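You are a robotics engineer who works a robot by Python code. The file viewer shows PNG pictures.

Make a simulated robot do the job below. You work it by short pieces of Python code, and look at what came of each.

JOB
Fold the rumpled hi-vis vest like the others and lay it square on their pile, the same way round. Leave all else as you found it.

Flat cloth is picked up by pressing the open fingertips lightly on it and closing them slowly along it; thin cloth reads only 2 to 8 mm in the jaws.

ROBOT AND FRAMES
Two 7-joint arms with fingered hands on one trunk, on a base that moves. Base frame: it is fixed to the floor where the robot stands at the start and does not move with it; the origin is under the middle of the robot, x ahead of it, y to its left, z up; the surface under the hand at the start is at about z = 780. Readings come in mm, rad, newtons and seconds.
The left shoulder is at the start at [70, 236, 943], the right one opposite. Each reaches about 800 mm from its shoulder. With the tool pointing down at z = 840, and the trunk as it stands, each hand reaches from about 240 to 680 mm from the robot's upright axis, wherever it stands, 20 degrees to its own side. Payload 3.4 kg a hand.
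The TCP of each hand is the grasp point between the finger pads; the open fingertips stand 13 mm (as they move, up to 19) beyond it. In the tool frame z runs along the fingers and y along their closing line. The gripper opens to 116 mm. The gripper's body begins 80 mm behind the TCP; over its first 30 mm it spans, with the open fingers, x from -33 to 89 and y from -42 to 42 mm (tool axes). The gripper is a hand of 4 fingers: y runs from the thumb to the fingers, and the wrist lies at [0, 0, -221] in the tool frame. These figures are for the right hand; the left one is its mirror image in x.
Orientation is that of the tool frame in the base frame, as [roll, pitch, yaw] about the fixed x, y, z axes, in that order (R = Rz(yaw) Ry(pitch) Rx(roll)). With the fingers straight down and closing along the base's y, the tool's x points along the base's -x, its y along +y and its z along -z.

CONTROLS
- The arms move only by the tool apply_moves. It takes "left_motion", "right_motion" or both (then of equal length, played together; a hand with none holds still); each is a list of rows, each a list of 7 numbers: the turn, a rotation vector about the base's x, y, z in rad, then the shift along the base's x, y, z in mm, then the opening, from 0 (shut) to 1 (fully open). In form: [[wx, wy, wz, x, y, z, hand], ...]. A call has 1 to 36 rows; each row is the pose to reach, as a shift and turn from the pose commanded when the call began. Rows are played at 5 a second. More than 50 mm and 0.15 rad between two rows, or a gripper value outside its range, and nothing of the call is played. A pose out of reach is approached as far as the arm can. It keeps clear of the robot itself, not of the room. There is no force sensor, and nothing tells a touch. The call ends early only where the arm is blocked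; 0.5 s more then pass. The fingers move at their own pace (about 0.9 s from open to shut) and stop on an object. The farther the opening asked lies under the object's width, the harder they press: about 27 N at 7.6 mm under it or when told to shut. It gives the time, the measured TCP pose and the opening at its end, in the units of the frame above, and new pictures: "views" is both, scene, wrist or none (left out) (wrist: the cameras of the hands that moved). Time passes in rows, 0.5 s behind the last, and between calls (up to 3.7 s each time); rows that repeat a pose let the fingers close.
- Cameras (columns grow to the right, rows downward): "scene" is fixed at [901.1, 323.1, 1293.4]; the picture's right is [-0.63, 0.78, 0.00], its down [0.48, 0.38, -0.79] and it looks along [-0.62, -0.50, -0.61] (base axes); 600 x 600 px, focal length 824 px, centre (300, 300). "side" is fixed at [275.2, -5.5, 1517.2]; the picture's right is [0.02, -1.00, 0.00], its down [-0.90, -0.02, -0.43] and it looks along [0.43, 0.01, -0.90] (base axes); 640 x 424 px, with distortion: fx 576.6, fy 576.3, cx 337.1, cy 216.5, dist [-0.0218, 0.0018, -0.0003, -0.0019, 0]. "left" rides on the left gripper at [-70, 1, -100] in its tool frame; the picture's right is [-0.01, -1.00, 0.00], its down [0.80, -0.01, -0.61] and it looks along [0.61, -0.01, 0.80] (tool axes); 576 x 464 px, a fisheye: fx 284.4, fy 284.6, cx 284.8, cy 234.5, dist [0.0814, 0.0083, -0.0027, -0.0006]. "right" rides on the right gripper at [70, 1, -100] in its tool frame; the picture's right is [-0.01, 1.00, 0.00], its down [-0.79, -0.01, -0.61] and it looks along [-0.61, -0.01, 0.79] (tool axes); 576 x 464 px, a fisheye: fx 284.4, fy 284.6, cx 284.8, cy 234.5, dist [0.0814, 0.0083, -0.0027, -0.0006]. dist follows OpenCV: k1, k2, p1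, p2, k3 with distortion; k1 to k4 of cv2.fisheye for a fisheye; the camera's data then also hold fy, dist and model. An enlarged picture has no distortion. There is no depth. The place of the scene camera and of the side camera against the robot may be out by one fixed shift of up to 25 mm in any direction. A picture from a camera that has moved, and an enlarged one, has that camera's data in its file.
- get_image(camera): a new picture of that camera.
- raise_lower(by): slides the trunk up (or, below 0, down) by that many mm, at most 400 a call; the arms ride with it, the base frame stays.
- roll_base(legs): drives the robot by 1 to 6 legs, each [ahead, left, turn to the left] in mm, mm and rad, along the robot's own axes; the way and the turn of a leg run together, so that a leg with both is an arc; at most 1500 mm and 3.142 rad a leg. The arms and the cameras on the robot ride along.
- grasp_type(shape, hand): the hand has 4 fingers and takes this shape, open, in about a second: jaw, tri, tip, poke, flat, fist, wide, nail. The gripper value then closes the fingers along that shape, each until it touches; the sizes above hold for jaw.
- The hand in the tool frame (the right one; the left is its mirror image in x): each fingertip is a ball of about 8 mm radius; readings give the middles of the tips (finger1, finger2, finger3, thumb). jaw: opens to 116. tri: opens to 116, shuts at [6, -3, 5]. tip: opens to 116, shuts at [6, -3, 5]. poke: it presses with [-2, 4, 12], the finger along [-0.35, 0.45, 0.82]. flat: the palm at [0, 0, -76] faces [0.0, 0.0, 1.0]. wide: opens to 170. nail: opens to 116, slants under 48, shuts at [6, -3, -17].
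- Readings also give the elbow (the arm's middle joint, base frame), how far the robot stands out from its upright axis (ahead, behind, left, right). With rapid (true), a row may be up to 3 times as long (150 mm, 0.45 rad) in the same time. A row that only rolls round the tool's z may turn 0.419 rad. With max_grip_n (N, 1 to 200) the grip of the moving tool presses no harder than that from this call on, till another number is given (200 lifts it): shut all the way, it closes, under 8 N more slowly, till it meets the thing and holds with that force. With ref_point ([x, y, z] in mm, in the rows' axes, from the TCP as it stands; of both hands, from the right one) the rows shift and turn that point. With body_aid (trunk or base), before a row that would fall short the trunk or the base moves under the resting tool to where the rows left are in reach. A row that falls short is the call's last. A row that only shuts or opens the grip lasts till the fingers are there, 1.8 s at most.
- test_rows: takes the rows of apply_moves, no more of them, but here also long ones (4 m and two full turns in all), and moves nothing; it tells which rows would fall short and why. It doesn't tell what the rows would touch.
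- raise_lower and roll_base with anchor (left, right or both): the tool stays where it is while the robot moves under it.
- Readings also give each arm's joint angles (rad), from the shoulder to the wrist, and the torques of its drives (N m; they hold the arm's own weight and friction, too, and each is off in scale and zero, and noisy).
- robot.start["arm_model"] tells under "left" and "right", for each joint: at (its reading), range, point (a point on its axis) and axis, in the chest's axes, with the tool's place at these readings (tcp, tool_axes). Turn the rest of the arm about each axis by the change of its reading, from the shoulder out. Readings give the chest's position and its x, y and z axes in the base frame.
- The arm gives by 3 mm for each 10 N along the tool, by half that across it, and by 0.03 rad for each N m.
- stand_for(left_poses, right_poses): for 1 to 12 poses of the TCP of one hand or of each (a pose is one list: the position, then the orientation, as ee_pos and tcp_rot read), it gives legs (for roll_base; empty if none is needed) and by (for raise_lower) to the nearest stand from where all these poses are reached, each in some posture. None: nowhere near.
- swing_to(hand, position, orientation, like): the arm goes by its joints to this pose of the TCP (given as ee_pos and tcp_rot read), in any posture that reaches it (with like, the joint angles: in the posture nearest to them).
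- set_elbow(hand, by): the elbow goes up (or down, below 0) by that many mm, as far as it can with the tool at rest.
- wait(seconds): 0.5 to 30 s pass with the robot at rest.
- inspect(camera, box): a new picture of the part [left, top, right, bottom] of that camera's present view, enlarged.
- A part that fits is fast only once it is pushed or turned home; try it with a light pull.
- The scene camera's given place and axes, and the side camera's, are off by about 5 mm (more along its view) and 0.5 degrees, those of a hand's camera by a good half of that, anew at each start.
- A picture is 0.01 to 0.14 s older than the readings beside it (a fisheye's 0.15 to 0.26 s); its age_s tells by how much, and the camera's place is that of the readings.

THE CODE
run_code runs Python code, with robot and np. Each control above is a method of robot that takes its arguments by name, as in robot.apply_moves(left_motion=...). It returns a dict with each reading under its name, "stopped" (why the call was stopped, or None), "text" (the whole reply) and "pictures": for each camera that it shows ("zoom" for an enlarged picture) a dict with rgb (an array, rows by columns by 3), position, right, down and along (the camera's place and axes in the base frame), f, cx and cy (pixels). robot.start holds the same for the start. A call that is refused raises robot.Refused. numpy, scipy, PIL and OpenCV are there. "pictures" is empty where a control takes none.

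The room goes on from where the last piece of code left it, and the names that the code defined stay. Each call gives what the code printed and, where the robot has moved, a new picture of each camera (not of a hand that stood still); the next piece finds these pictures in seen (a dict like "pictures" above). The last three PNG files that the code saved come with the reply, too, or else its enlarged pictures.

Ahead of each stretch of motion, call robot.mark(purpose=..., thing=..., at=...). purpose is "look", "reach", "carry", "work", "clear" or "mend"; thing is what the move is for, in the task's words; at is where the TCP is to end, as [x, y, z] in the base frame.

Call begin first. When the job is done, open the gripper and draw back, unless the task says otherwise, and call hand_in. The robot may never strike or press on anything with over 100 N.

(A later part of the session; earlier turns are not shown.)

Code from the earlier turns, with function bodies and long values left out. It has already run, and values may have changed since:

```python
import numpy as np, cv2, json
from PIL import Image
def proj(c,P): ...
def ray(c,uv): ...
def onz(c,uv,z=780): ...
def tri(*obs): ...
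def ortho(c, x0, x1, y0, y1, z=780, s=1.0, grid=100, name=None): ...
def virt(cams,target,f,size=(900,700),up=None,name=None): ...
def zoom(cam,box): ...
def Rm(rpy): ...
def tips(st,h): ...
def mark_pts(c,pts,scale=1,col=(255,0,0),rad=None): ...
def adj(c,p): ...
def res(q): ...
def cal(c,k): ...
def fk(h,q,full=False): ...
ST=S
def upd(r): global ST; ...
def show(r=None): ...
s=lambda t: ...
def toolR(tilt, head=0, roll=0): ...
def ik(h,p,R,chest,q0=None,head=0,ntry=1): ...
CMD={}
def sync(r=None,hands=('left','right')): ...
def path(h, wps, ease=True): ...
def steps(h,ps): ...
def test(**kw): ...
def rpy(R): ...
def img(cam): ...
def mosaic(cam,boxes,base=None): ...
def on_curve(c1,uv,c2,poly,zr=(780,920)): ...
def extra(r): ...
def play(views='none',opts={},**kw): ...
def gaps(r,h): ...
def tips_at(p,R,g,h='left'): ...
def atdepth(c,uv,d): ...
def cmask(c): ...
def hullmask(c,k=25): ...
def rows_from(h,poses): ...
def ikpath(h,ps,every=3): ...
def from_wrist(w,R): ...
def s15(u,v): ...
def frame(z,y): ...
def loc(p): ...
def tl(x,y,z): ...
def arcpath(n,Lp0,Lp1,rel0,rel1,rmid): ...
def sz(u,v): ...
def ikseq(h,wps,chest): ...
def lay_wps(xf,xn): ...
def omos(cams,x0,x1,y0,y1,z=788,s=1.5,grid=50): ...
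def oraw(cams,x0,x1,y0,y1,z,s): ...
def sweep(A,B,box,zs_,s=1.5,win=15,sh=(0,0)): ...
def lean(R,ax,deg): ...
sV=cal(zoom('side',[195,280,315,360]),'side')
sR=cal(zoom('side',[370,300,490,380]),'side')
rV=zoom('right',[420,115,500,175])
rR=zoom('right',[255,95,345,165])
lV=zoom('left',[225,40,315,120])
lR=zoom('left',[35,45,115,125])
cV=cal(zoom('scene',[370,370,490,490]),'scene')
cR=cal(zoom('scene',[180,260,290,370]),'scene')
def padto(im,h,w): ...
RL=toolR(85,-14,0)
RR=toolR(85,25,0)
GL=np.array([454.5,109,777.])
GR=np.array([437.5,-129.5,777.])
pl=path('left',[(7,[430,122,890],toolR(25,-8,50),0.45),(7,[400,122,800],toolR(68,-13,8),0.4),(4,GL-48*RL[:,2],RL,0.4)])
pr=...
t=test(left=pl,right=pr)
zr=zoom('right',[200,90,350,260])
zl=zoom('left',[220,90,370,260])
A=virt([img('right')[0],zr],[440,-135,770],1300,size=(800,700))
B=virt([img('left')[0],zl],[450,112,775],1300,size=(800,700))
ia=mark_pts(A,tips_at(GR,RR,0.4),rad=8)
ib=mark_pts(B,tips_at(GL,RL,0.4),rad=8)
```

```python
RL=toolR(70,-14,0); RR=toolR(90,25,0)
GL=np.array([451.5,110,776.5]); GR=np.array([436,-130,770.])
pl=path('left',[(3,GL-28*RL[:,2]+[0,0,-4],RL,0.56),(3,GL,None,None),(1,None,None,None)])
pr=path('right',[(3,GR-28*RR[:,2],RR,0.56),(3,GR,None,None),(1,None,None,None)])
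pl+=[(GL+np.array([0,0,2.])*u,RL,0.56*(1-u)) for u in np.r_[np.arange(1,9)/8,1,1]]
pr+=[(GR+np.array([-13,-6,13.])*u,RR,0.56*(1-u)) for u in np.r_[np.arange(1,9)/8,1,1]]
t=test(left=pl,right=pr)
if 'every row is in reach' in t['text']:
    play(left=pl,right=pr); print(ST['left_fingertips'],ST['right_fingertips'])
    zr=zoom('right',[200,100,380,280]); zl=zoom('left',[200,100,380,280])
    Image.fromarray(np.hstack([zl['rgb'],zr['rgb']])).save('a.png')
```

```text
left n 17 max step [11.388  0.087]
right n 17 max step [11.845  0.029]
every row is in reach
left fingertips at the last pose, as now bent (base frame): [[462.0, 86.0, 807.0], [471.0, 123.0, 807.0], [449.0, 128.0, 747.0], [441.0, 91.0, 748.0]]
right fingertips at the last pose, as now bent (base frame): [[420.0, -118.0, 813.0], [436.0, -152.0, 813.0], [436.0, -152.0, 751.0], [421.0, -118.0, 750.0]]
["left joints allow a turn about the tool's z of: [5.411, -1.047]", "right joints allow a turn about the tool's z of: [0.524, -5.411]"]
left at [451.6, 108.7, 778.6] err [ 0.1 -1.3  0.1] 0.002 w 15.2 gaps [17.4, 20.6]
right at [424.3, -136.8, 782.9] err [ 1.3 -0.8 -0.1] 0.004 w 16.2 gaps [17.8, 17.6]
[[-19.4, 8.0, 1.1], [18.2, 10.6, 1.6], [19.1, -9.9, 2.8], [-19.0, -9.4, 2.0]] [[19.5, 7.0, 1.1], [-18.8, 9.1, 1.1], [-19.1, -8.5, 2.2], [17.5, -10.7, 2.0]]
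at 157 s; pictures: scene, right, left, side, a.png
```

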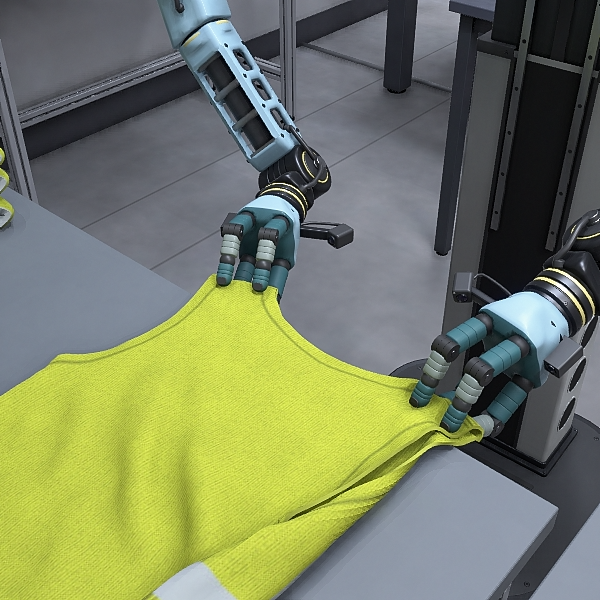

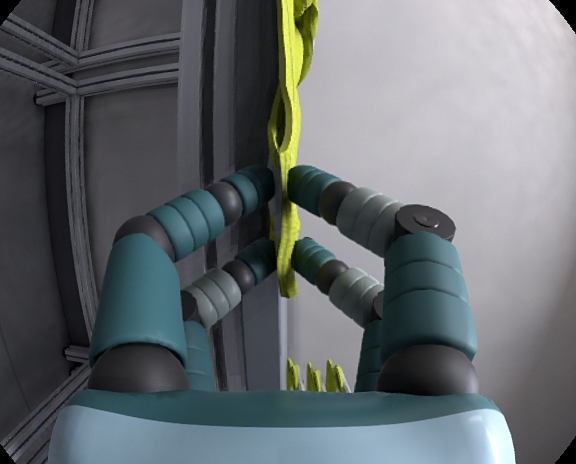

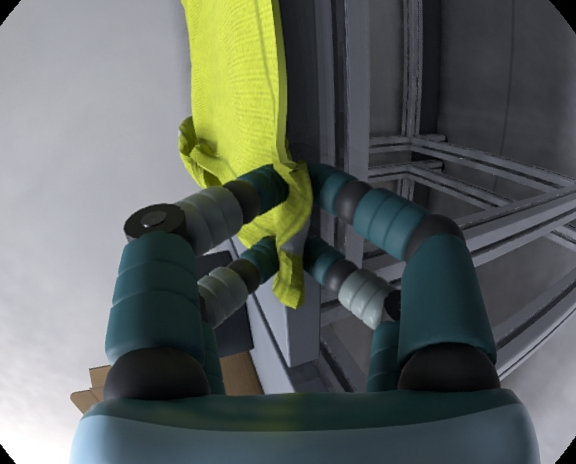

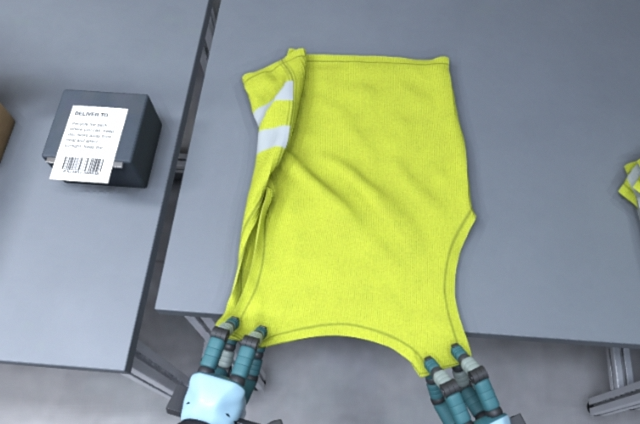

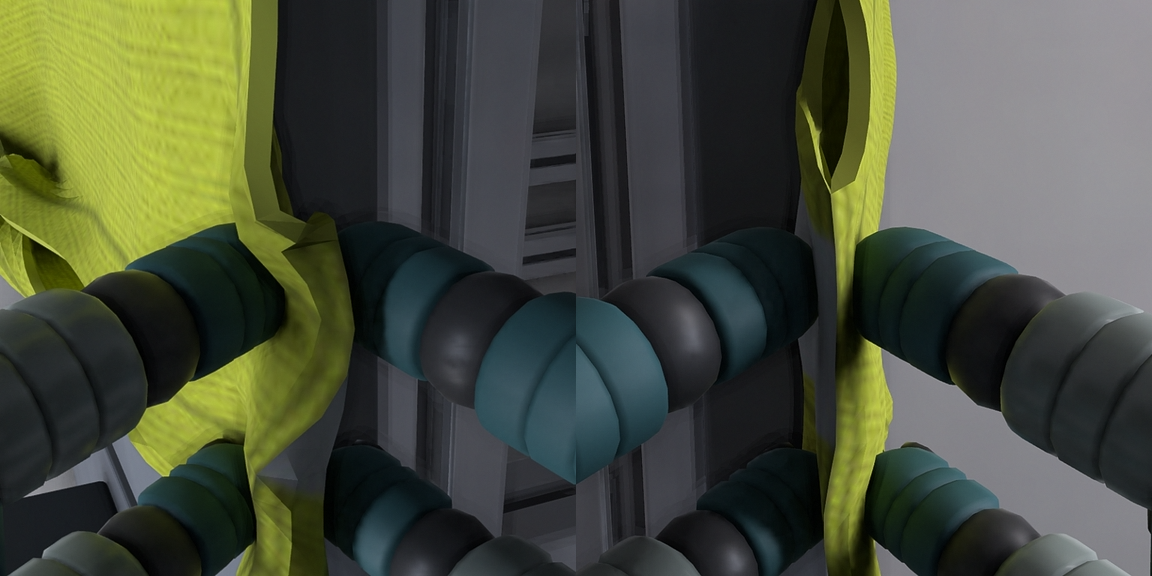

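```python
def Rh(tilt,inpl,roll=0): return lean(toolR(90,inpl,roll),'y',90-tilt)
robot.mark(purpose='work',thing='hang the vest out evenly by both shoulders',at=[620,108,1300])
pl=path('left',[(3,[452,109,815],Rh(70,-16),None),(8,[530,109,980],Rh(60,-20),None),(13,[620,108,1300],Rh(48,-22),None)])
pr=path('right',[(3,[432,-135,818],Rh(84,25),None),(8,[526,-132,980],Rh(62,24),None),(13,[620,-130,1300],Rh(48,22),None)])
t=test(left=pl,right=pr)
if 'every row is in reach' in t['text']:
    play(left=pl,right=pr); show()
```

```text
left n 24 max step [3.4088e+01 3.2000e-02]
right n 24 max step [34.203  0.048]
every row is in reach
left fingertips at the last pose, as now bent (base frame): [[621.0, 88.0, 1310.0], [633.0, 123.0, 1301.0], [620.0, 123.0, 1286.0], [609.0, 88.0, 1296.0]]
right fingertips at the last pose, as now bent (base frame): [[621.0, -113.0, 1309.0], [633.0, -148.0, 1300.0], [621.0, -148.0, 1287.0], [610.0, -113.0, 1295.0]]
["left joints allow a turn about the tool's z of: [3.665, -2.269]", "right joints allow a turn about the tool's z of: [2.094, -3.84]"]
left at [622.0, 107.3, 1299.8] err [ 2.  -0.7 -0.2] 0.004 w 14.2 gaps [17.0, 18.6]
right at [621.2, -129.6, 1298.7] err [ 1.2  0.4 -1.3] 0.005 w 14.5 gaps [17.2, 17.9]
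left [ 622.   107.3 1299.8] [2.267 0.257 1.279] w 14.2 q [ 1.92  0.85 -1.31  1.7   1.52 -1.21  0.76] elb [ 288.  392. 1290.]
right [ 621.2 -129.6 1298.7] [ 2.266 -0.256  1.867] w 14.5 q [ 1.92  0.75 -1.32  1.68  1.46 -1.22  0.85] elb [ 308. -434. 1302.]
base [28.9, -34.4, -0.006] chest [35.0, -32.2, 1219.1] t 163.4
at 164 s; pictures: scene, right, left, side
```

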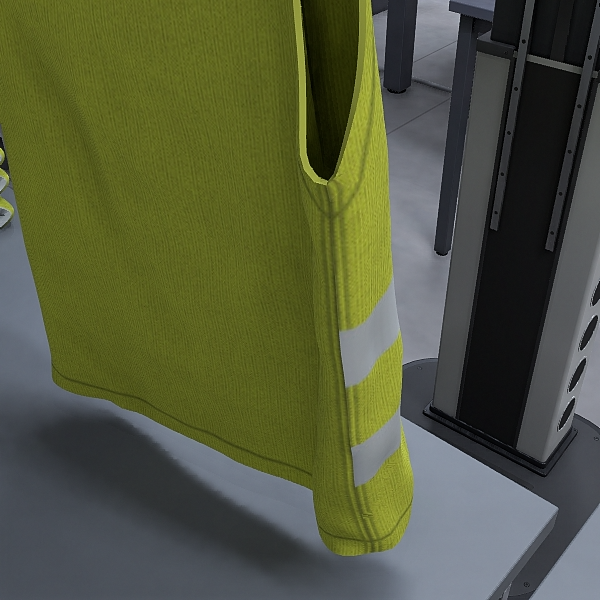

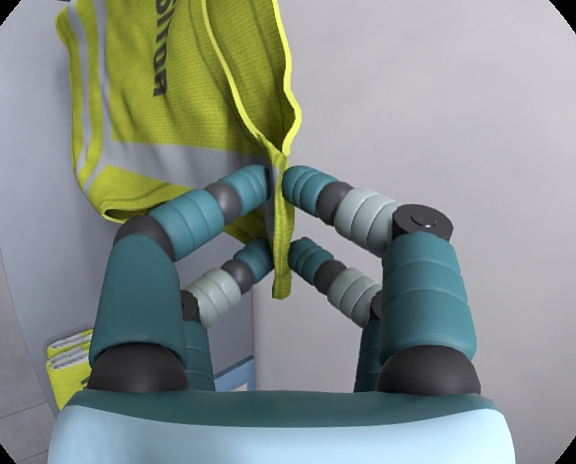

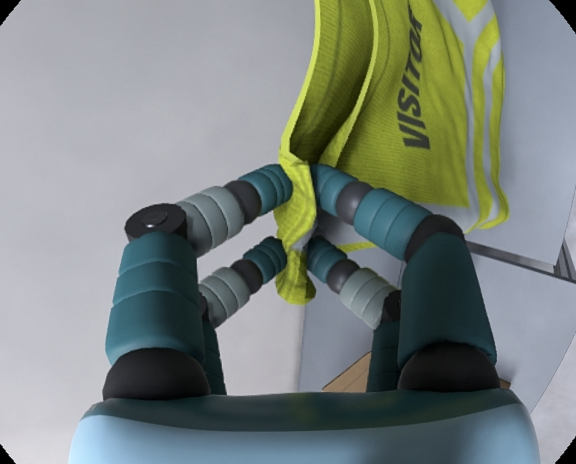

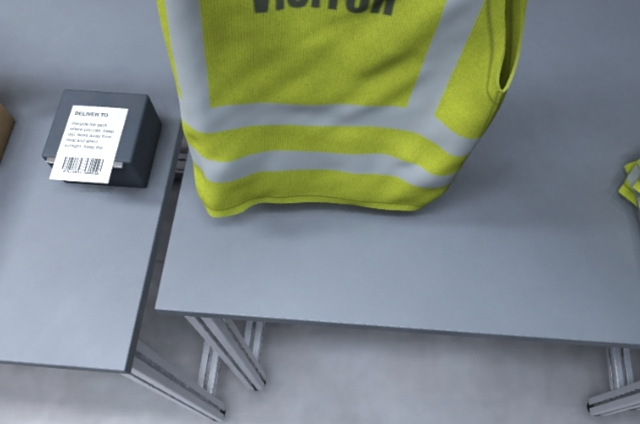

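```python
robot.mark(purpose='work',thing='fold both sides of the hanging vest back along the upright stripes',at=[630,57,1300])
n=24; yc=-11
pl=[];pr=[]
for i in range(1,n+1):
    u=s(i/n)*0.5+0.5*i/n; ph=170*u; half=119-(119-68)*(1-np.cos(np.radians(ph)))/(1-np.cos(np.radians(170)))
    x_=620+12*np.sin(np.radians(ph))+10*u
    pl.append((np.array([x_,yc+half,1300.]),Rh(48+7*u,-22+14*u,ph),0.0)); pr.append((np.array([x_,yc-half,1300.]),Rh(48+7*u,22-14*u,-ph),0.0))
t=test(left=pl,right=pr)
if 'every row is in reach' in t['text']:
    play(left=pl,right=pr); show()
```

```text
left n 24 max step [4.109 0.161]
right n 24 max step [4.109 0.161]
every row is in reach
left fingertips at the last pose, as now bent (base frame): [[629.0, 72.0, 1290.0], [629.0, 35.0, 1297.0], [641.0, 38.0, 1311.0], [640.0, 74.0, 1303.0]]
right fingertips at the last pose, as now bent (base frame): [[629.0, -97.0, 1290.0], [629.0, -60.0, 1297.0], [641.0, -63.0, 1310.0], [641.0, -99.0, 1303.0]]
Traceback (most recent call last):
  File "code77", line 11, in <module>
    play(left=pl,right=pr); show()
    ~~~~^^^^^^^^^^^^^^^^^^
  File "code27", line 9, in play
    r=robot.apply_moves(**a,**opts); upd(r); print(extra(r))
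Refused: row 9 steps farther than a row can; nothing moved
at 164 s; pictures: scene, side
```

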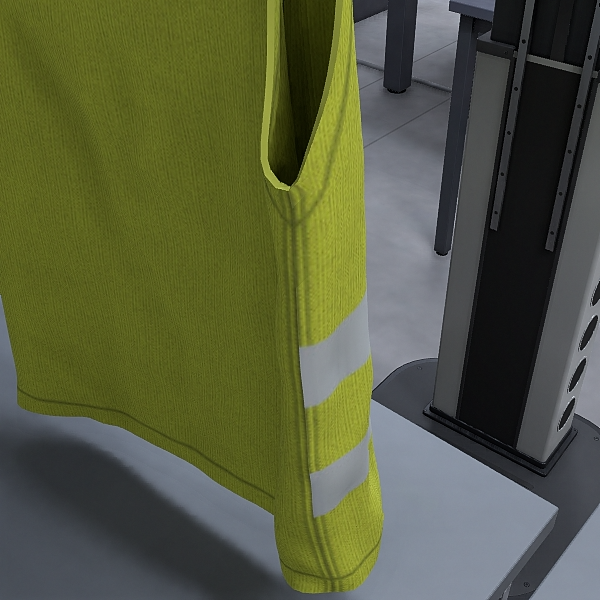

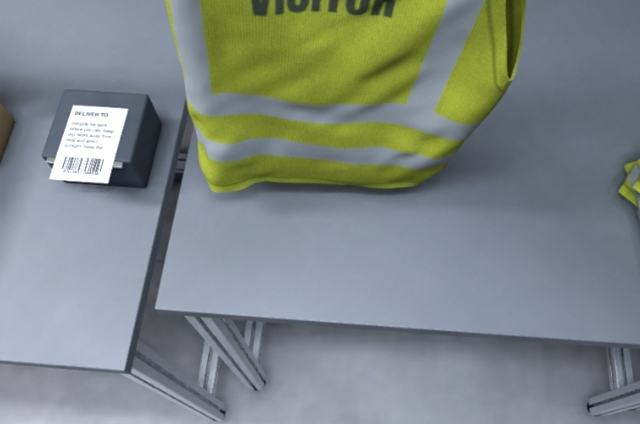

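```python
n=28
pl=[];pr=[]
for i in range(1,n+1):
    u=s(i/n)*0.5+0.5*i/n; ph=170*u; half=119-(119-68)*(1-np.cos(np.radians(ph)))/(1-np.cos(np.radians(170)))
    x_=620+12*np.sin(np.radians(ph))+10*u
    pl.append((np.array([x_,yc+half,1300.]),Rh(48+7*u,-22+14*u,ph),0.0)); pr.append((np.array([x_,yc-half,1300.]),Rh(48+7*u,22-14*u,-ph),0.0))
print(steps('left',pl))
play(left=pl,right=pr); show()
```

```text
(np.float64(3.5262839879986876), 0.13807501310402556)
["left joints allow a turn about the tool's z of: [1.047, -5.76]", "right joints allow a turn about the tool's z of: [5.76, -1.222]"]
left at [632.8, 55.9, 1299.2] err [ 0.7 -1.1 -0.8] 0.004 w 13.8 gaps [16.0, 18.6]
right at [633.0, -79.5, 1299.4] err [ 0.9 -0.5 -0.6] 0.002 w 13.6 gaps [17.0, 16.8]
left [ 632.8   55.9 1299.2] [-2.193 -0.222 -1.588] w 13.8 q [ 2.13  0.63 -1.6   1.71  1.27 -1.24 -1.86] elb [ 303.  341. 1346.]
right [ 633.   -79.5 1299.4] [-2.191  0.224 -1.559] w 13.6 q [ 2.17  0.5  -1.64  1.64  1.28 -1.23 -1.79] elb [ 312. -375. 1360.]
base [28.9, -34.4, -0.006] chest [34.2, -30.8, 1217.7] t 172.8
at 173 s; pictures: scene, right, left, side
```

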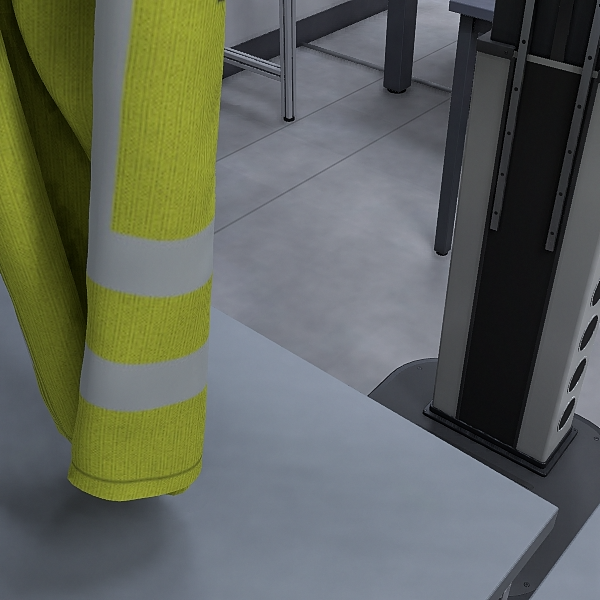

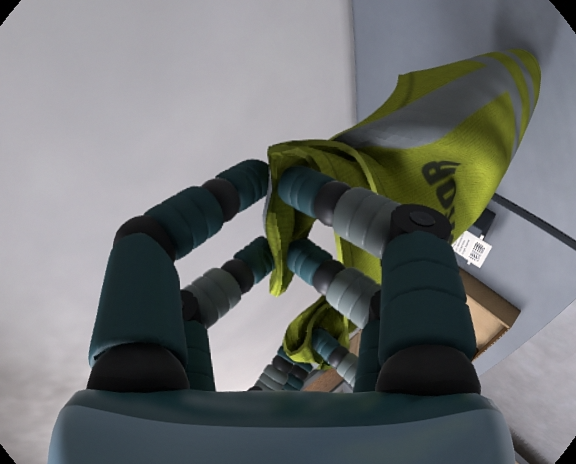

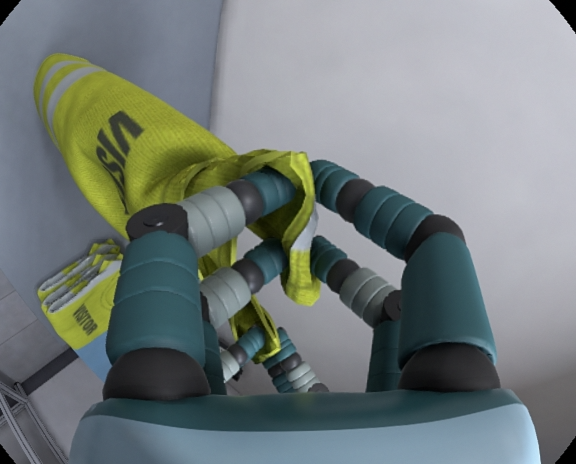

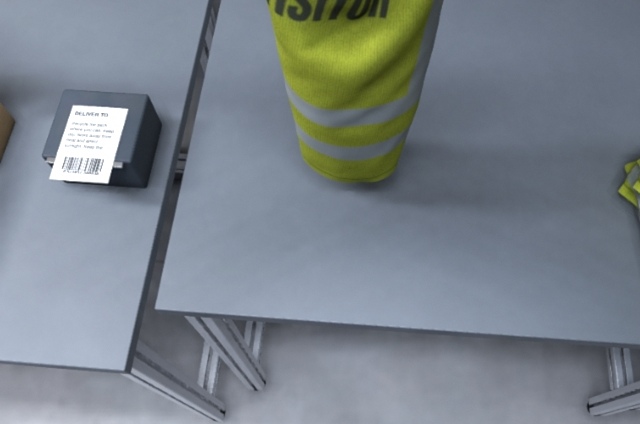

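```python
robot.mark(purpose='mend',thing='open the hanging vest out flat again',at=[650,105,1300])
n=22; pl=[];pr=[]
for i in range(1,n+1):
    u=s(i/n)*0.5+0.5*i/n; ph=170-145*u; half=119-(119-68)*(1-np.cos(np.radians(ph)))/(1-np.cos(np.radians(170)))
    x_=632+18*u+8*np.sin(np.pi*u)
    pl.append((np.array([x_,yc+half,1300.]),Rh(55+3*u,-8-14*u,ph),0.0)); pr.append((np.array([x_,yc-half,1300.]),Rh(55+3*u,8+14*u,-ph),0.0))
print(steps('left',pl))
play(left=pl,right=pr)
```

```text
(np.float64(3.8931815636633718), 0.14750546882348825)
["left joints allow a turn about the tool's z of: [3.316, -2.793]", "right joints allow a turn about the tool's z of: [2.618, -3.491]"]
left at [650.0, 104.6, 1299.8] err [ 0.  -1.  -0.2] 0.003 w 13.6 gaps [16.1, 17.6]
right at [650.2, -128.8, 1299.2] err [ 0.2 -1.2 -0.8] 0.006 w 13.6 gaps [17.4, 16.8]
at 178 s; pictures: scene, right, left, side
```

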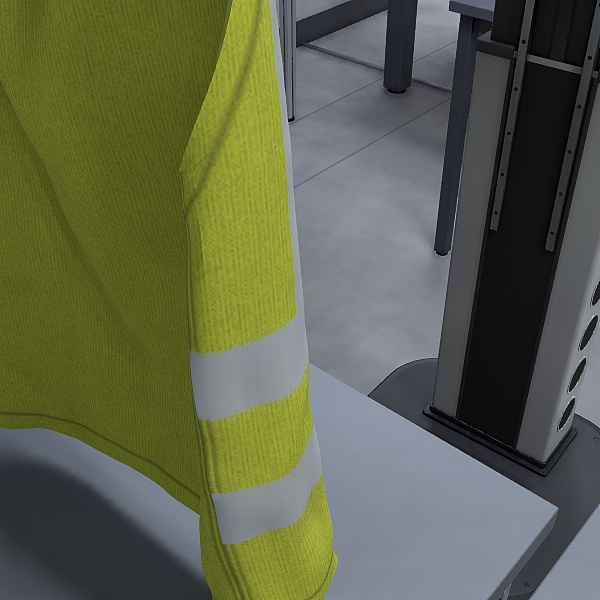

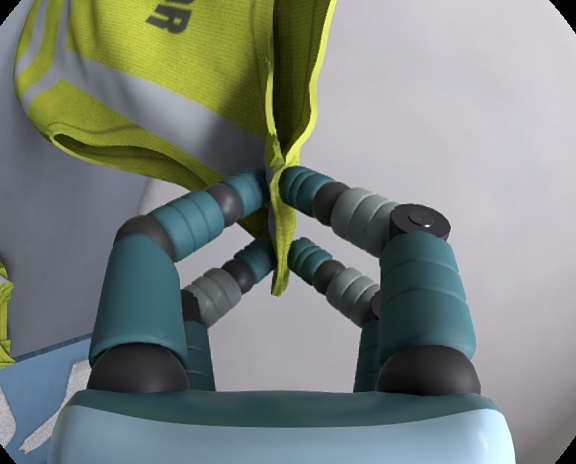

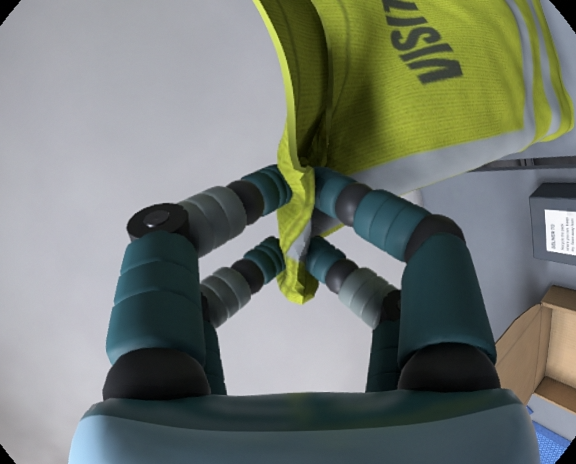

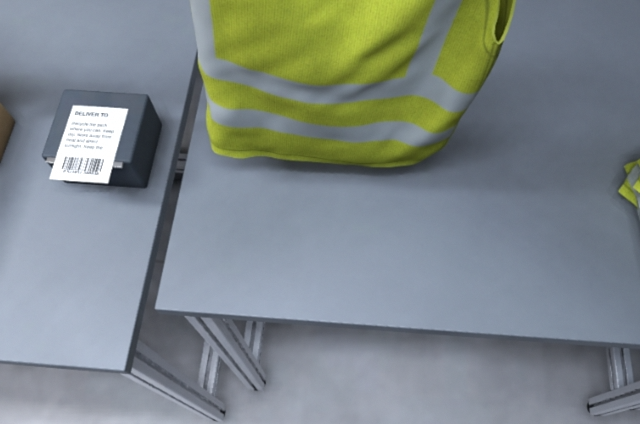

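```python
pl=path('left',[(8,[650,110,1300],Rh(58,-6,-15),None)])
pr=path('right',[(8,[650,-130,1300],Rh(58,8,-20),None)])
play(left=pl,right=pr)
```

```text
["left joints allow a turn about the tool's z of: [4.363, -2.793]", "right joints allow a turn about the tool's z of: [3.316, -3.665]"]
left at [649.9, 108.8, 1298.7] err [-0.1 -1.2 -1.3] 0.004 w 13.5 gaps [15.4, 17.6]
right at [651.1, -131.5, 1299.9] err [ 1.1 -1.5 -0.1] 0.002 w 13.6 gaps [16.5, 17.4]
at 182 s; pictures: scene, right, left, side
```

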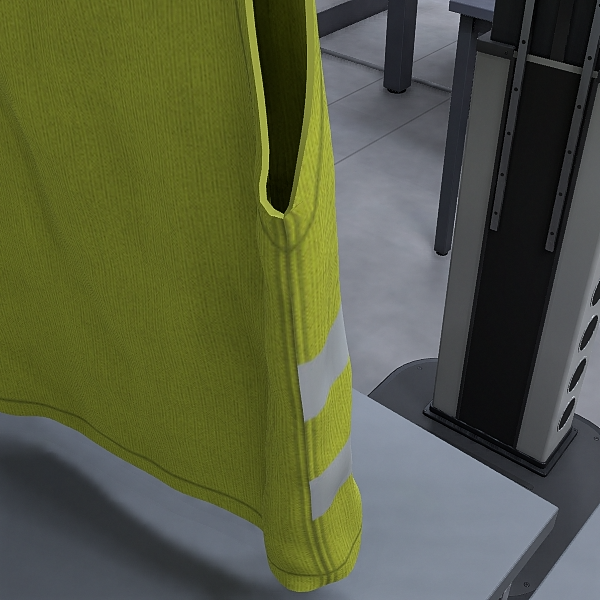

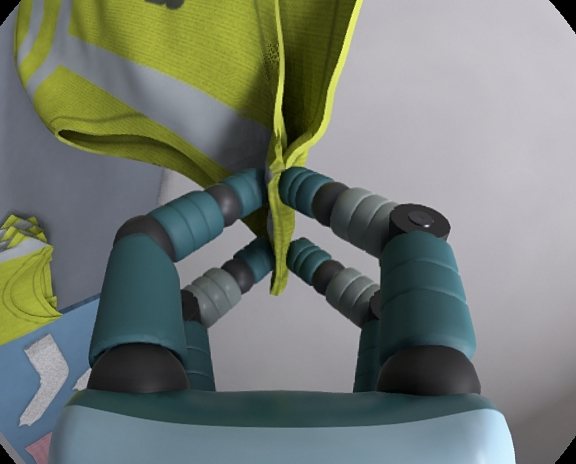

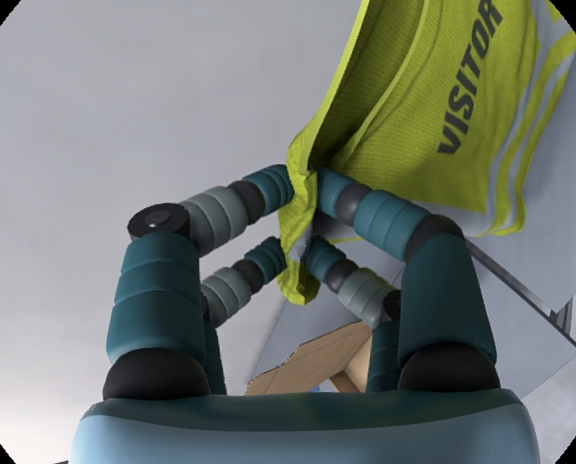

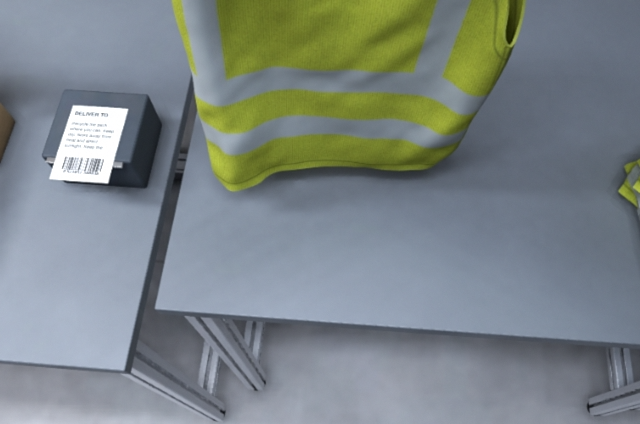

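```python
robot.mark(purpose='work',thing='lay the vest flat on the table, print down',at=[446,90,790])
upd(robot.roll_base(legs=[[78,-5,0]])); show(); sync()
L=[(9,[938,70,1258],Rh(85,-8,-12),None),(4,[890,72,1205],None,None),(12,[625,83,965],Rh(68,-12,-5),None),(7,[490,89,835],Rh(72,-17,0),None),(4,[446,91,792],Rh(85,-22,0),None)]
R=[(9,[928,-170,1258],Rh(85,8,-20),None),(4,[880,-168,1205],None,None),(12,[615,-157,965],Rh(68,10,-12),None),(7,[480,-151,835],Rh(72,14,-4),None),(4,[435,-149,792],Rh(85,18,0),None)]
pl=path('left',L); pr=path('right',R)
t=test(left=pl,right=pr); ikpath('right',pr,5)
if 'every row is in reach' in t['text']:
    play(left=pl,right=pr); show()
```

```text
left [ 731.8  104.3 1297.9] [2.153 0.276 1.626] w 13.5 q [ 1.9   0.74 -1.34  1.74  1.09 -1.33  1.24] elb [ 388.  361. 1295.]
right [ 731.7 -135.9 1296.5] [2.143 0.225 1.875] w 13.6 q [ 1.94  0.64 -1.41  1.69  1.11 -1.29  0.69] elb [ 394. -411. 1308.]
base [107.1, -35.2, -0.003] chest [115.2, -36.6, 1217.0] t 184.2
left n 36 max step [35.036  0.061]
right n 36 max step [33.4    0.057]
every row is in reach
left fingertips at the last pose, as now bent (base frame): [[435.0, 72.0, 799.0], [452.0, 107.0, 801.0], [451.0, 107.0, 783.0], [437.0, 74.0, 784.0]]
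right fingertips at the last pose, as now bent (base frame): [[426.0, -130.0, 799.0], [439.0, -166.0, 801.0], [440.0, -166.0, 784.0], [428.0, -131.0, 783.0]]
  [ 738. -137. 1296.] [ 1.92  0.65 -1.43  1.71  1.04 -1.24  0.71] 0.0 [ 401. -416. 1302.]
  [ 877. -161. 1277.] [ 1.76  0.5  -1.51  1.25  0.72 -0.76  0.67] 0.0 [ 431. -378. 1268.]
  [ 911. -169. 1236.] [ 1.57  0.46 -1.45  1.14  0.29 -0.57  0.89] 0.0 [ 440. -367. 1222.]
  [ 825. -166. 1152.] [ 1.4   0.7  -1.44  1.65  0.12 -0.82  1.09] 0.0 [ 407. -426. 1183.]
  [ 707. -161. 1048.] [ 1.18  0.89 -1.51  2.08 -0.05 -1.03  1.3 ] 0.0 [ 363. -467. 1146.]
  [ 594. -156.  945.] [ 0.91  0.97 -1.66  2.28 -0.39 -1.16  1.53] 0.0 [ 322. -482. 1107.]
  [ 495. -152.  850.] [ 0.64  0.91 -1.88  2.15 -0.93 -1.26  1.89] 0.0 [ 288. -473. 1061.]
  [ 435. -149.  792.] [ 0.47  0.74 -2.03  1.76 -1.37 -1.45  2.24] 0.0 [ 272. -438. 1016.]
  [ 435. -149.  792.] [ 0.47  0.74 -2.03  1.76 -1.37 -1.45  2.24] 0.0 [ 272. -438. 1016.]
["left joints allow a turn about the tool's z of: [5.411, -0.698]", "right joints allow a turn about the tool's z of: [0.698, -5.236]"]
left at [442.2, 89.0, 792.9] err [-3.8 -2.   0.9] 0.001 w 13.3 gaps [16.2, 19.6]
right at [432.0, -146.9, 794.3] err [-3.   2.1  2.3] 0.005 w 13.7 gaps [16.3, 15.7]
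left [442.2  89.  792.9] [1.652 0.032 1.187] w 13.3 q [ 0.51  0.82 -2.02  1.78 -1.44 -1.36  2.31] elb [ 267.  381. 1034.]
right [ 432.  -146.9  794.3] [ 1.652 -0.03   1.887] w 13.7 q [ 0.42  0.76 -1.96  1.77 -1.42 -1.41  2.23] elb [ 260. -440. 1015.]
base [107.1, -35.2, -0.003] chest [109.8, -36.4, 1217.2] t 193.7
at 194 s; pictures: scene, right, left, side
```

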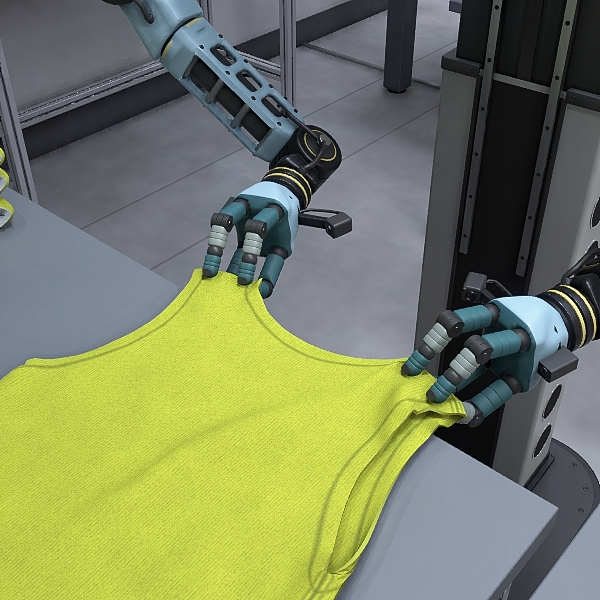

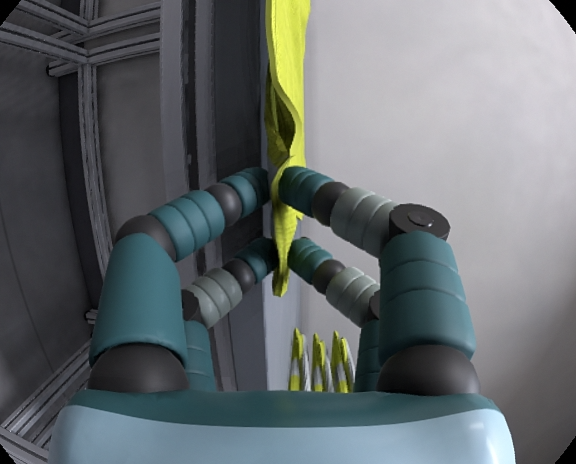

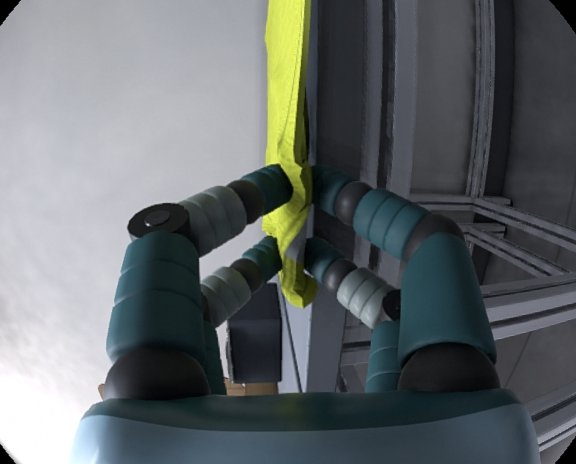

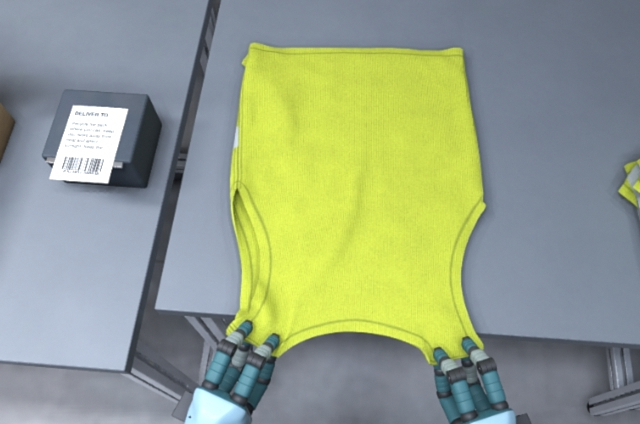

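```python
mS=mosaic('side',[[215,30,370,140],[345,30,500,140],[215,130,370,240],[345,130,500,240],[215,230,370,370],[345,230,500,370]])
Image.fromarray(omos(mS,390,930,-260,200,z=786,s=2.2,grid=20)).save('a.png')
```

```text
at 194 s; pictures: a.png
```

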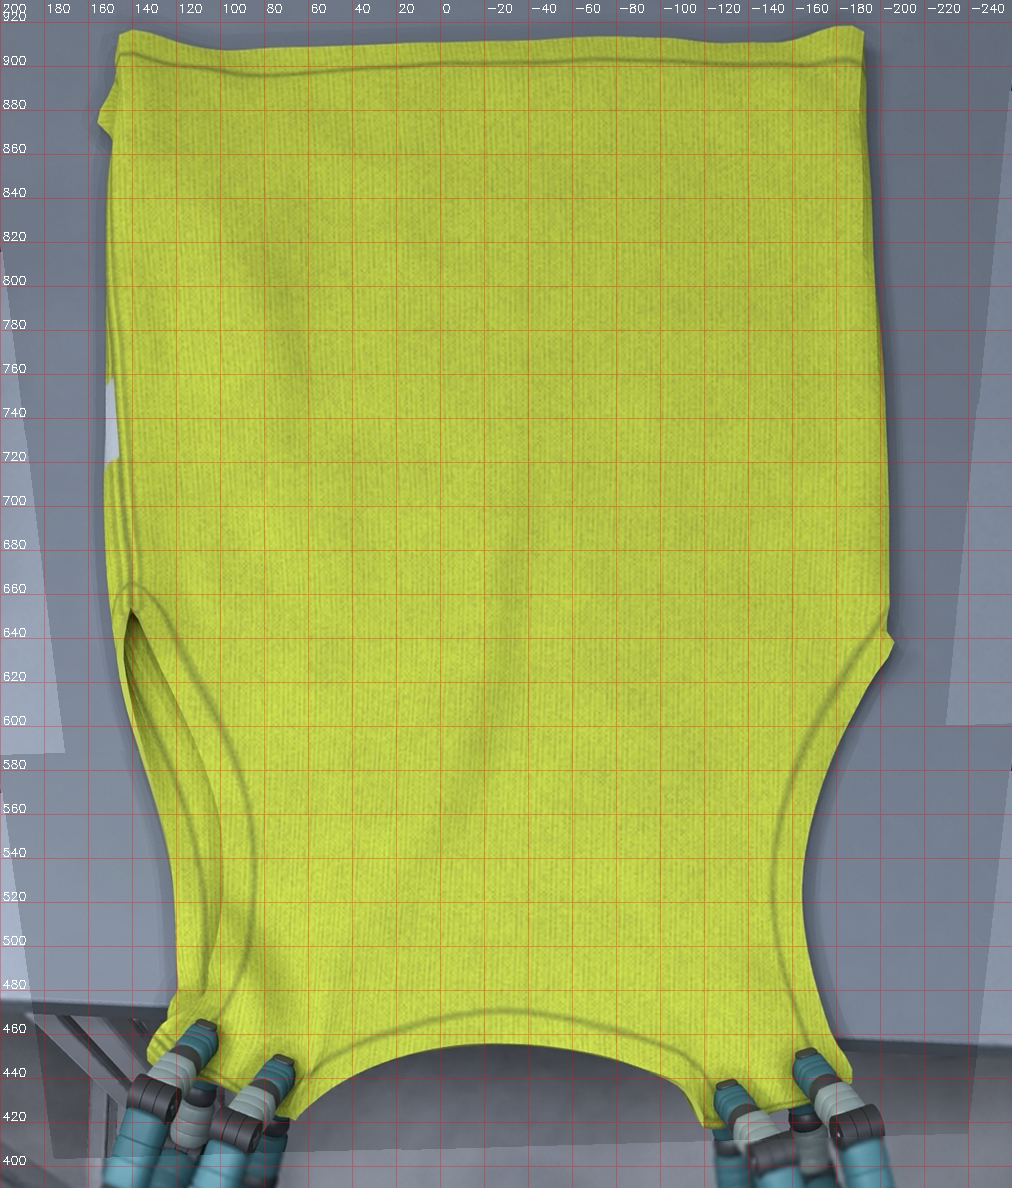

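```python
sync()
robot.mark(purpose='work',thing='fold the left shoulder strap in',at=[446,45,805])
p0=CMD['left'][0]; n=25; pl=[]
for i in range(1,n+1):
    u=s(i/n)*0.25+0.75*i/n; ph=np.radians(182*u)
    pl.append((np.array([p0[0]+4*u,p0[1]-18-8*u+18*np.cos(ph),p0[2]+12*u+23*np.sin(ph)]),Rh(85,-22+30*u,182*u),0.0))
pe,Re,_=pl[-1]
pl+=[(pe,Re,0.07),(pe,Re,0.14)]+[(pe-Re[:,2]*d,Re,0.14) for d in (5,16,32,48,56)]
t=test(left=pl)
if 'every row is in reach' in t['text']:
    play(left=pl); show()
```

```text
left n 32 max step [16.     0.147]
every row is in reach
left fingertips at the last pose, as now bent (base frame): [[389.0, 57.0, 804.0], [395.0, 20.0, 799.0], [397.0, 20.0, 818.0], [391.0, 56.0, 820.0]]
["left joints allow a turn about the tool's z of: [1.745, -4.189]"]
left at [390.1, 37.1, 809.1] err [-0.9 -0.1  0.2] 0.008 w 16.4 gaps [34.2, 32.1]
left [390.1  37.1 809.1] [-1.665  0.046 -1.434] w 16.4 q [ 0.07  0.42 -1.67  1.66 -1.38 -1.75 -1.26] elb [193. 283. 957.]
right [ 430.3 -148.   795. ] [ 1.652 -0.03   1.885] w 13.7 q [ 0.42  0.76 -1.96  1.77 -1.42 -1.41  2.22] elb [ 255. -441. 1013.]
base [107.1, -35.2, -0.003] chest [109.7, -37.1, 1217.6] t 200.8
at 201 s; pictures: scene, left, side
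```

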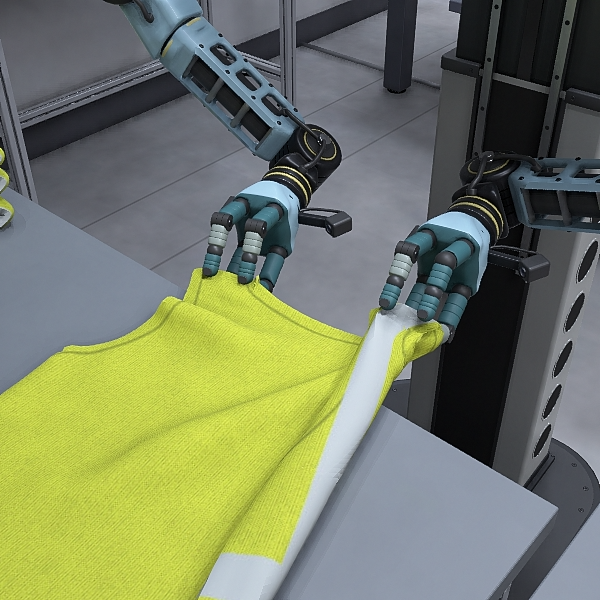

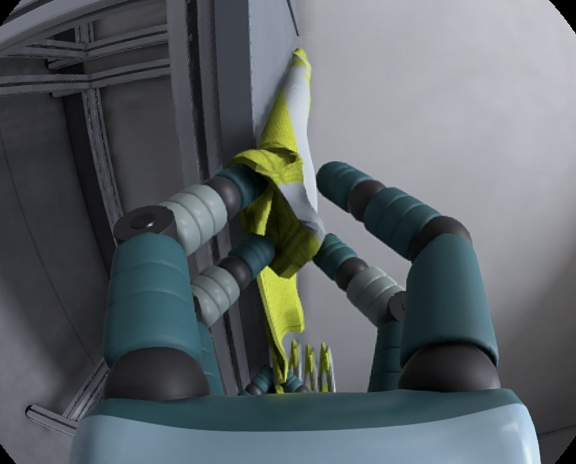

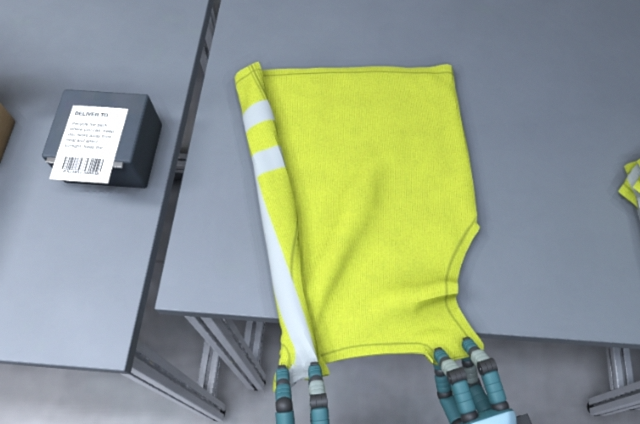

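```python
zl=zoom('left',[200,120,380,300]); zc=cal(zoom('scene',[320,240,480,400]),'scene')
Image.fromarray(np.hstack([padto(zl['rgb'],600,576),zc['rgb']])).save('b.png')
mS=mosaic('side',[[215,30,370,140],[345,30,500,140],[215,130,370,240],[345,130,500,240],[230,230,370,340],[345,230,500,370],[250,320,400,424]])
Image.fromarray(omos(mS,360,920,-240,200,z=790,s=1.8,grid=20)).save('a.png')
```

```text
at 201 s; pictures: b.png, a.png
```

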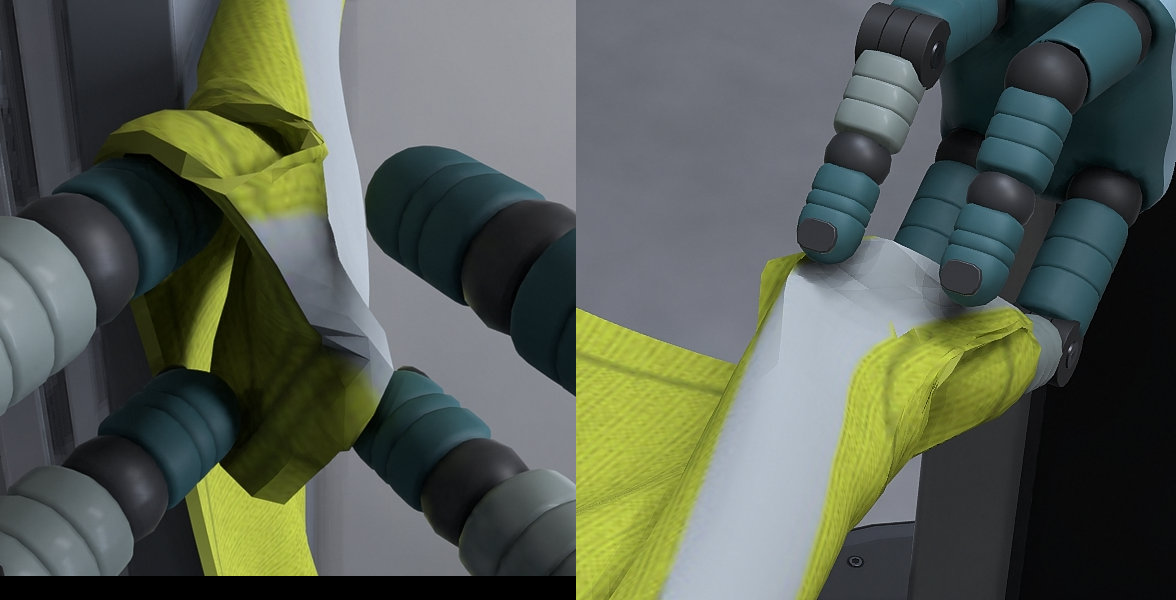

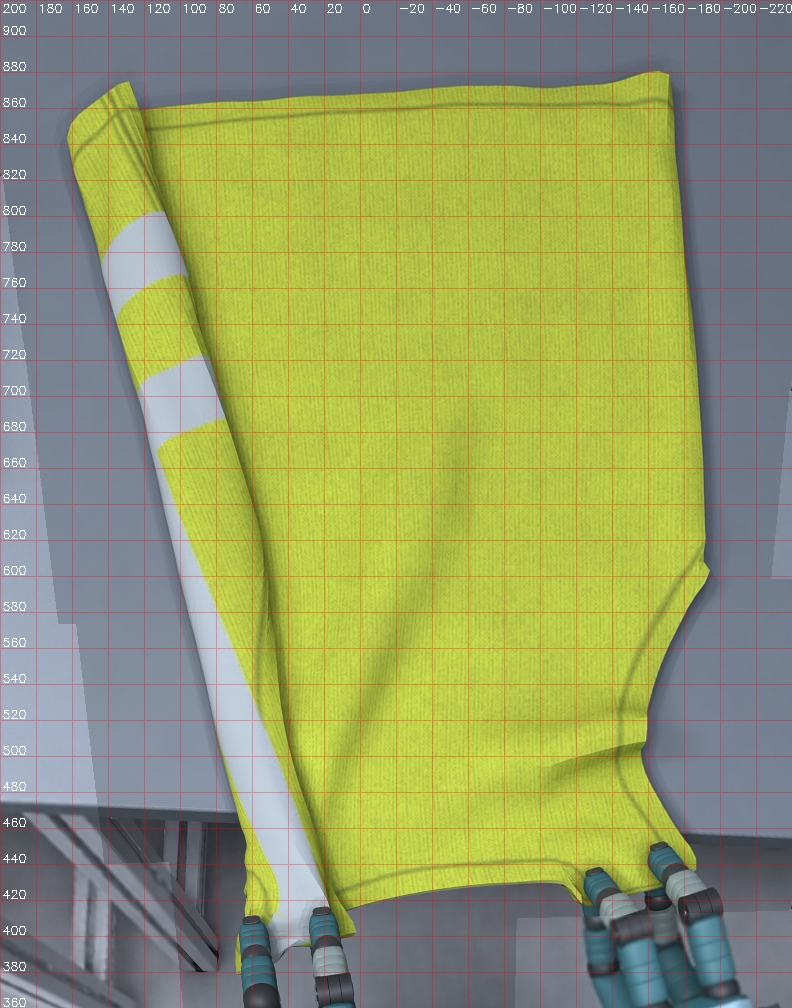

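```python
sync(hands=('left',))
robot.mark(purpose='clear',thing='left shoulder strap',at=[360,60,790])
p0,R0,_=CMD['left']
pl=path('left',[(5,p0+[2,0,-32],None,0.62),(4,p0+[-28,10,-42],None,0.62)])
pr=path('right',[(4,None,None,None),(5,[398,-147,795],Rh(85,20,0),None)])
t=test(left=pl,right=pr)
if 'every row is in reach' in t['text']:
    play(left=pl,right=pr); show()
```

```text
left n 9 max step [11.336  0.   ]
right n 9 max step [1.0066e+01 6.0000e-03]
every row is in reach
left fingertips at the last pose, as now bent (base frame): [[364.0, 68.0, 751.0], [369.0, 31.0, 750.0], [372.0, 30.0, 782.0], [367.0, 67.0, 785.0]]
right fingertips at the last pose, as now bent (base frame): [[392.0, -131.0, 800.0], [407.0, -166.0, 802.0], [406.0, -165.0, 785.0], [394.0, -132.0, 784.0]]
["left joints allow a turn about the tool's z of: [1.92, -4.014]", "right joints allow a turn about the tool's z of: [0.698, -5.236]"]
left at [364.2, 48.8, 767.3] err [2.1 1.7 0.2] 0.002 w 72.6 gaps [88.1, 89.0]
right at [396.5, -149.1, 795.9] err [-1.5 -2.1  0.9] 0.005 w 13.7 gaps [16.3, 15.7]
left [364.2  48.8 767.3] [-1.664  0.047 -1.432] w 72.6 q [ 0.    0.37 -1.68  1.47 -1.4  -1.76 -1.11] elb [177. 273. 952.]
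right [ 396.5 -149.1  795.9] [ 1.65  -0.03   1.915] w 13.7 q [ 0.37  0.78 -1.99  1.78 -1.48 -1.45  2.22] elb [ 242. -444. 1011.]
base [107.1, -35.2, -0.003] chest [109.2, -37.1, 1217.6] t 204.1
at 204 s; pictures: scene, right, left, side
```

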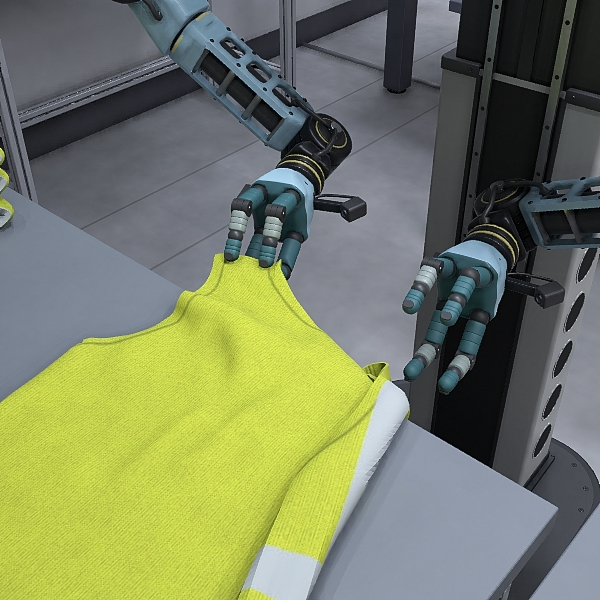

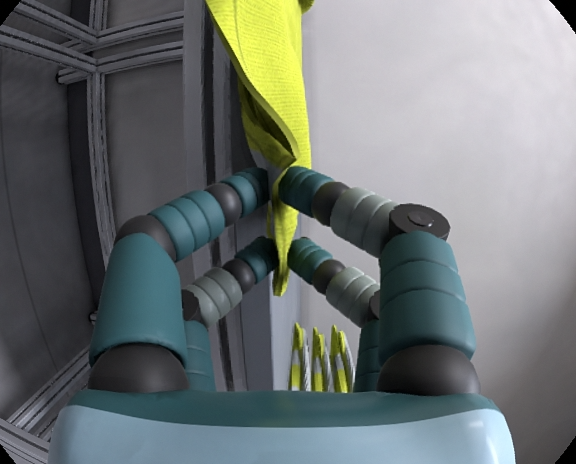

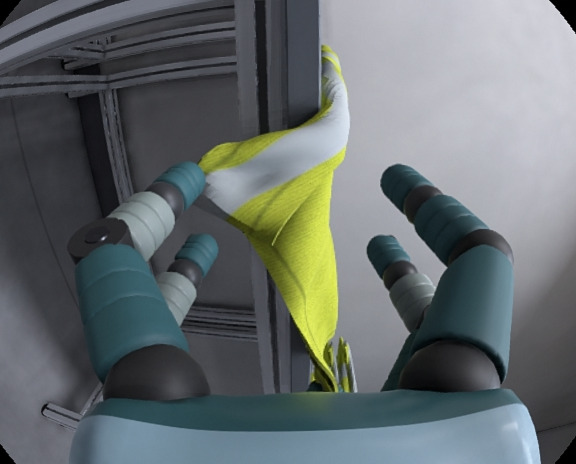

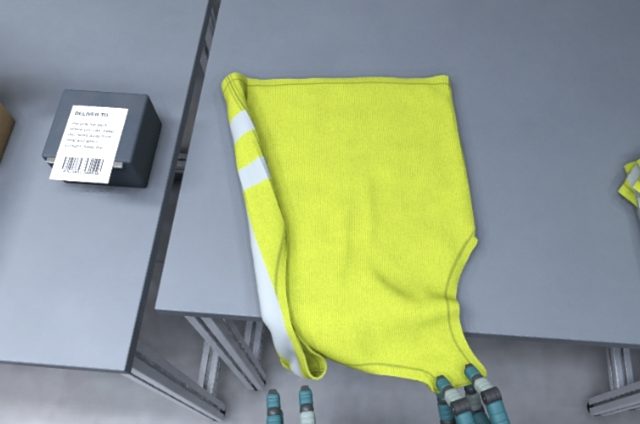

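```python
robot.mark(purpose='work',thing='fold the right shoulder strap in',at=[428,-96,805])
p0=CMD['right'][0]; n=26; pr=[]
for i in range(1,n+1):
    u=s(i/n)*0.25+0.75*i/n; ph=np.radians(182*u)
    pr.append((np.array([p0[0]+30*u,p0[1]+18+13*u-18*np.cos(ph),p0[2]+10*u+23*np.sin(ph)]),Rh(85,20-26*u,-182*u),0.0))
pl=path('left',[(7,[385,115,850],toolR(72,-5,170),0.55),(9,[520,135,935],toolR(38,-5,130),0.5),(10,[620,135,1000],toolR(0,0,90),0.5)])
t=test(left=pl,right=pr)
if 'every row is in reach' in t['text']:
    play(left=pl,right=pr); show()
```

```text
left n 26 max step [20.941  0.102]
right n 26 max step [3.53  0.141]
left hand would fall short: row 11, 12, 13, 14, 15, 16, 17, 18, 19, 20, 21, 22, 23, 24, 25 (row 11: joint 4 at its end (1 is at the shoulder); short by 10.0 mm and 0.052 rad; another posture of the arm reaches the last pose; with body_aid the robot looks for a place from which the rows are in reach)
left fingertips at the last pose, as now bent (base frame): [[602.0, 92.0, 995.0], [640.0, 92.0, 995.0], [640.0, 180.0, 995.0], [602.0, 180.0, 995.0]]
right fingertips at the last pose, as now bent (base frame): [[426.0, -119.0, 801.0], [431.0, -81.0, 796.0], [434.0, -81.0, 812.0], [430.0, -116.0, 816.0]]
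at 205 s; pictures: scene, side
```

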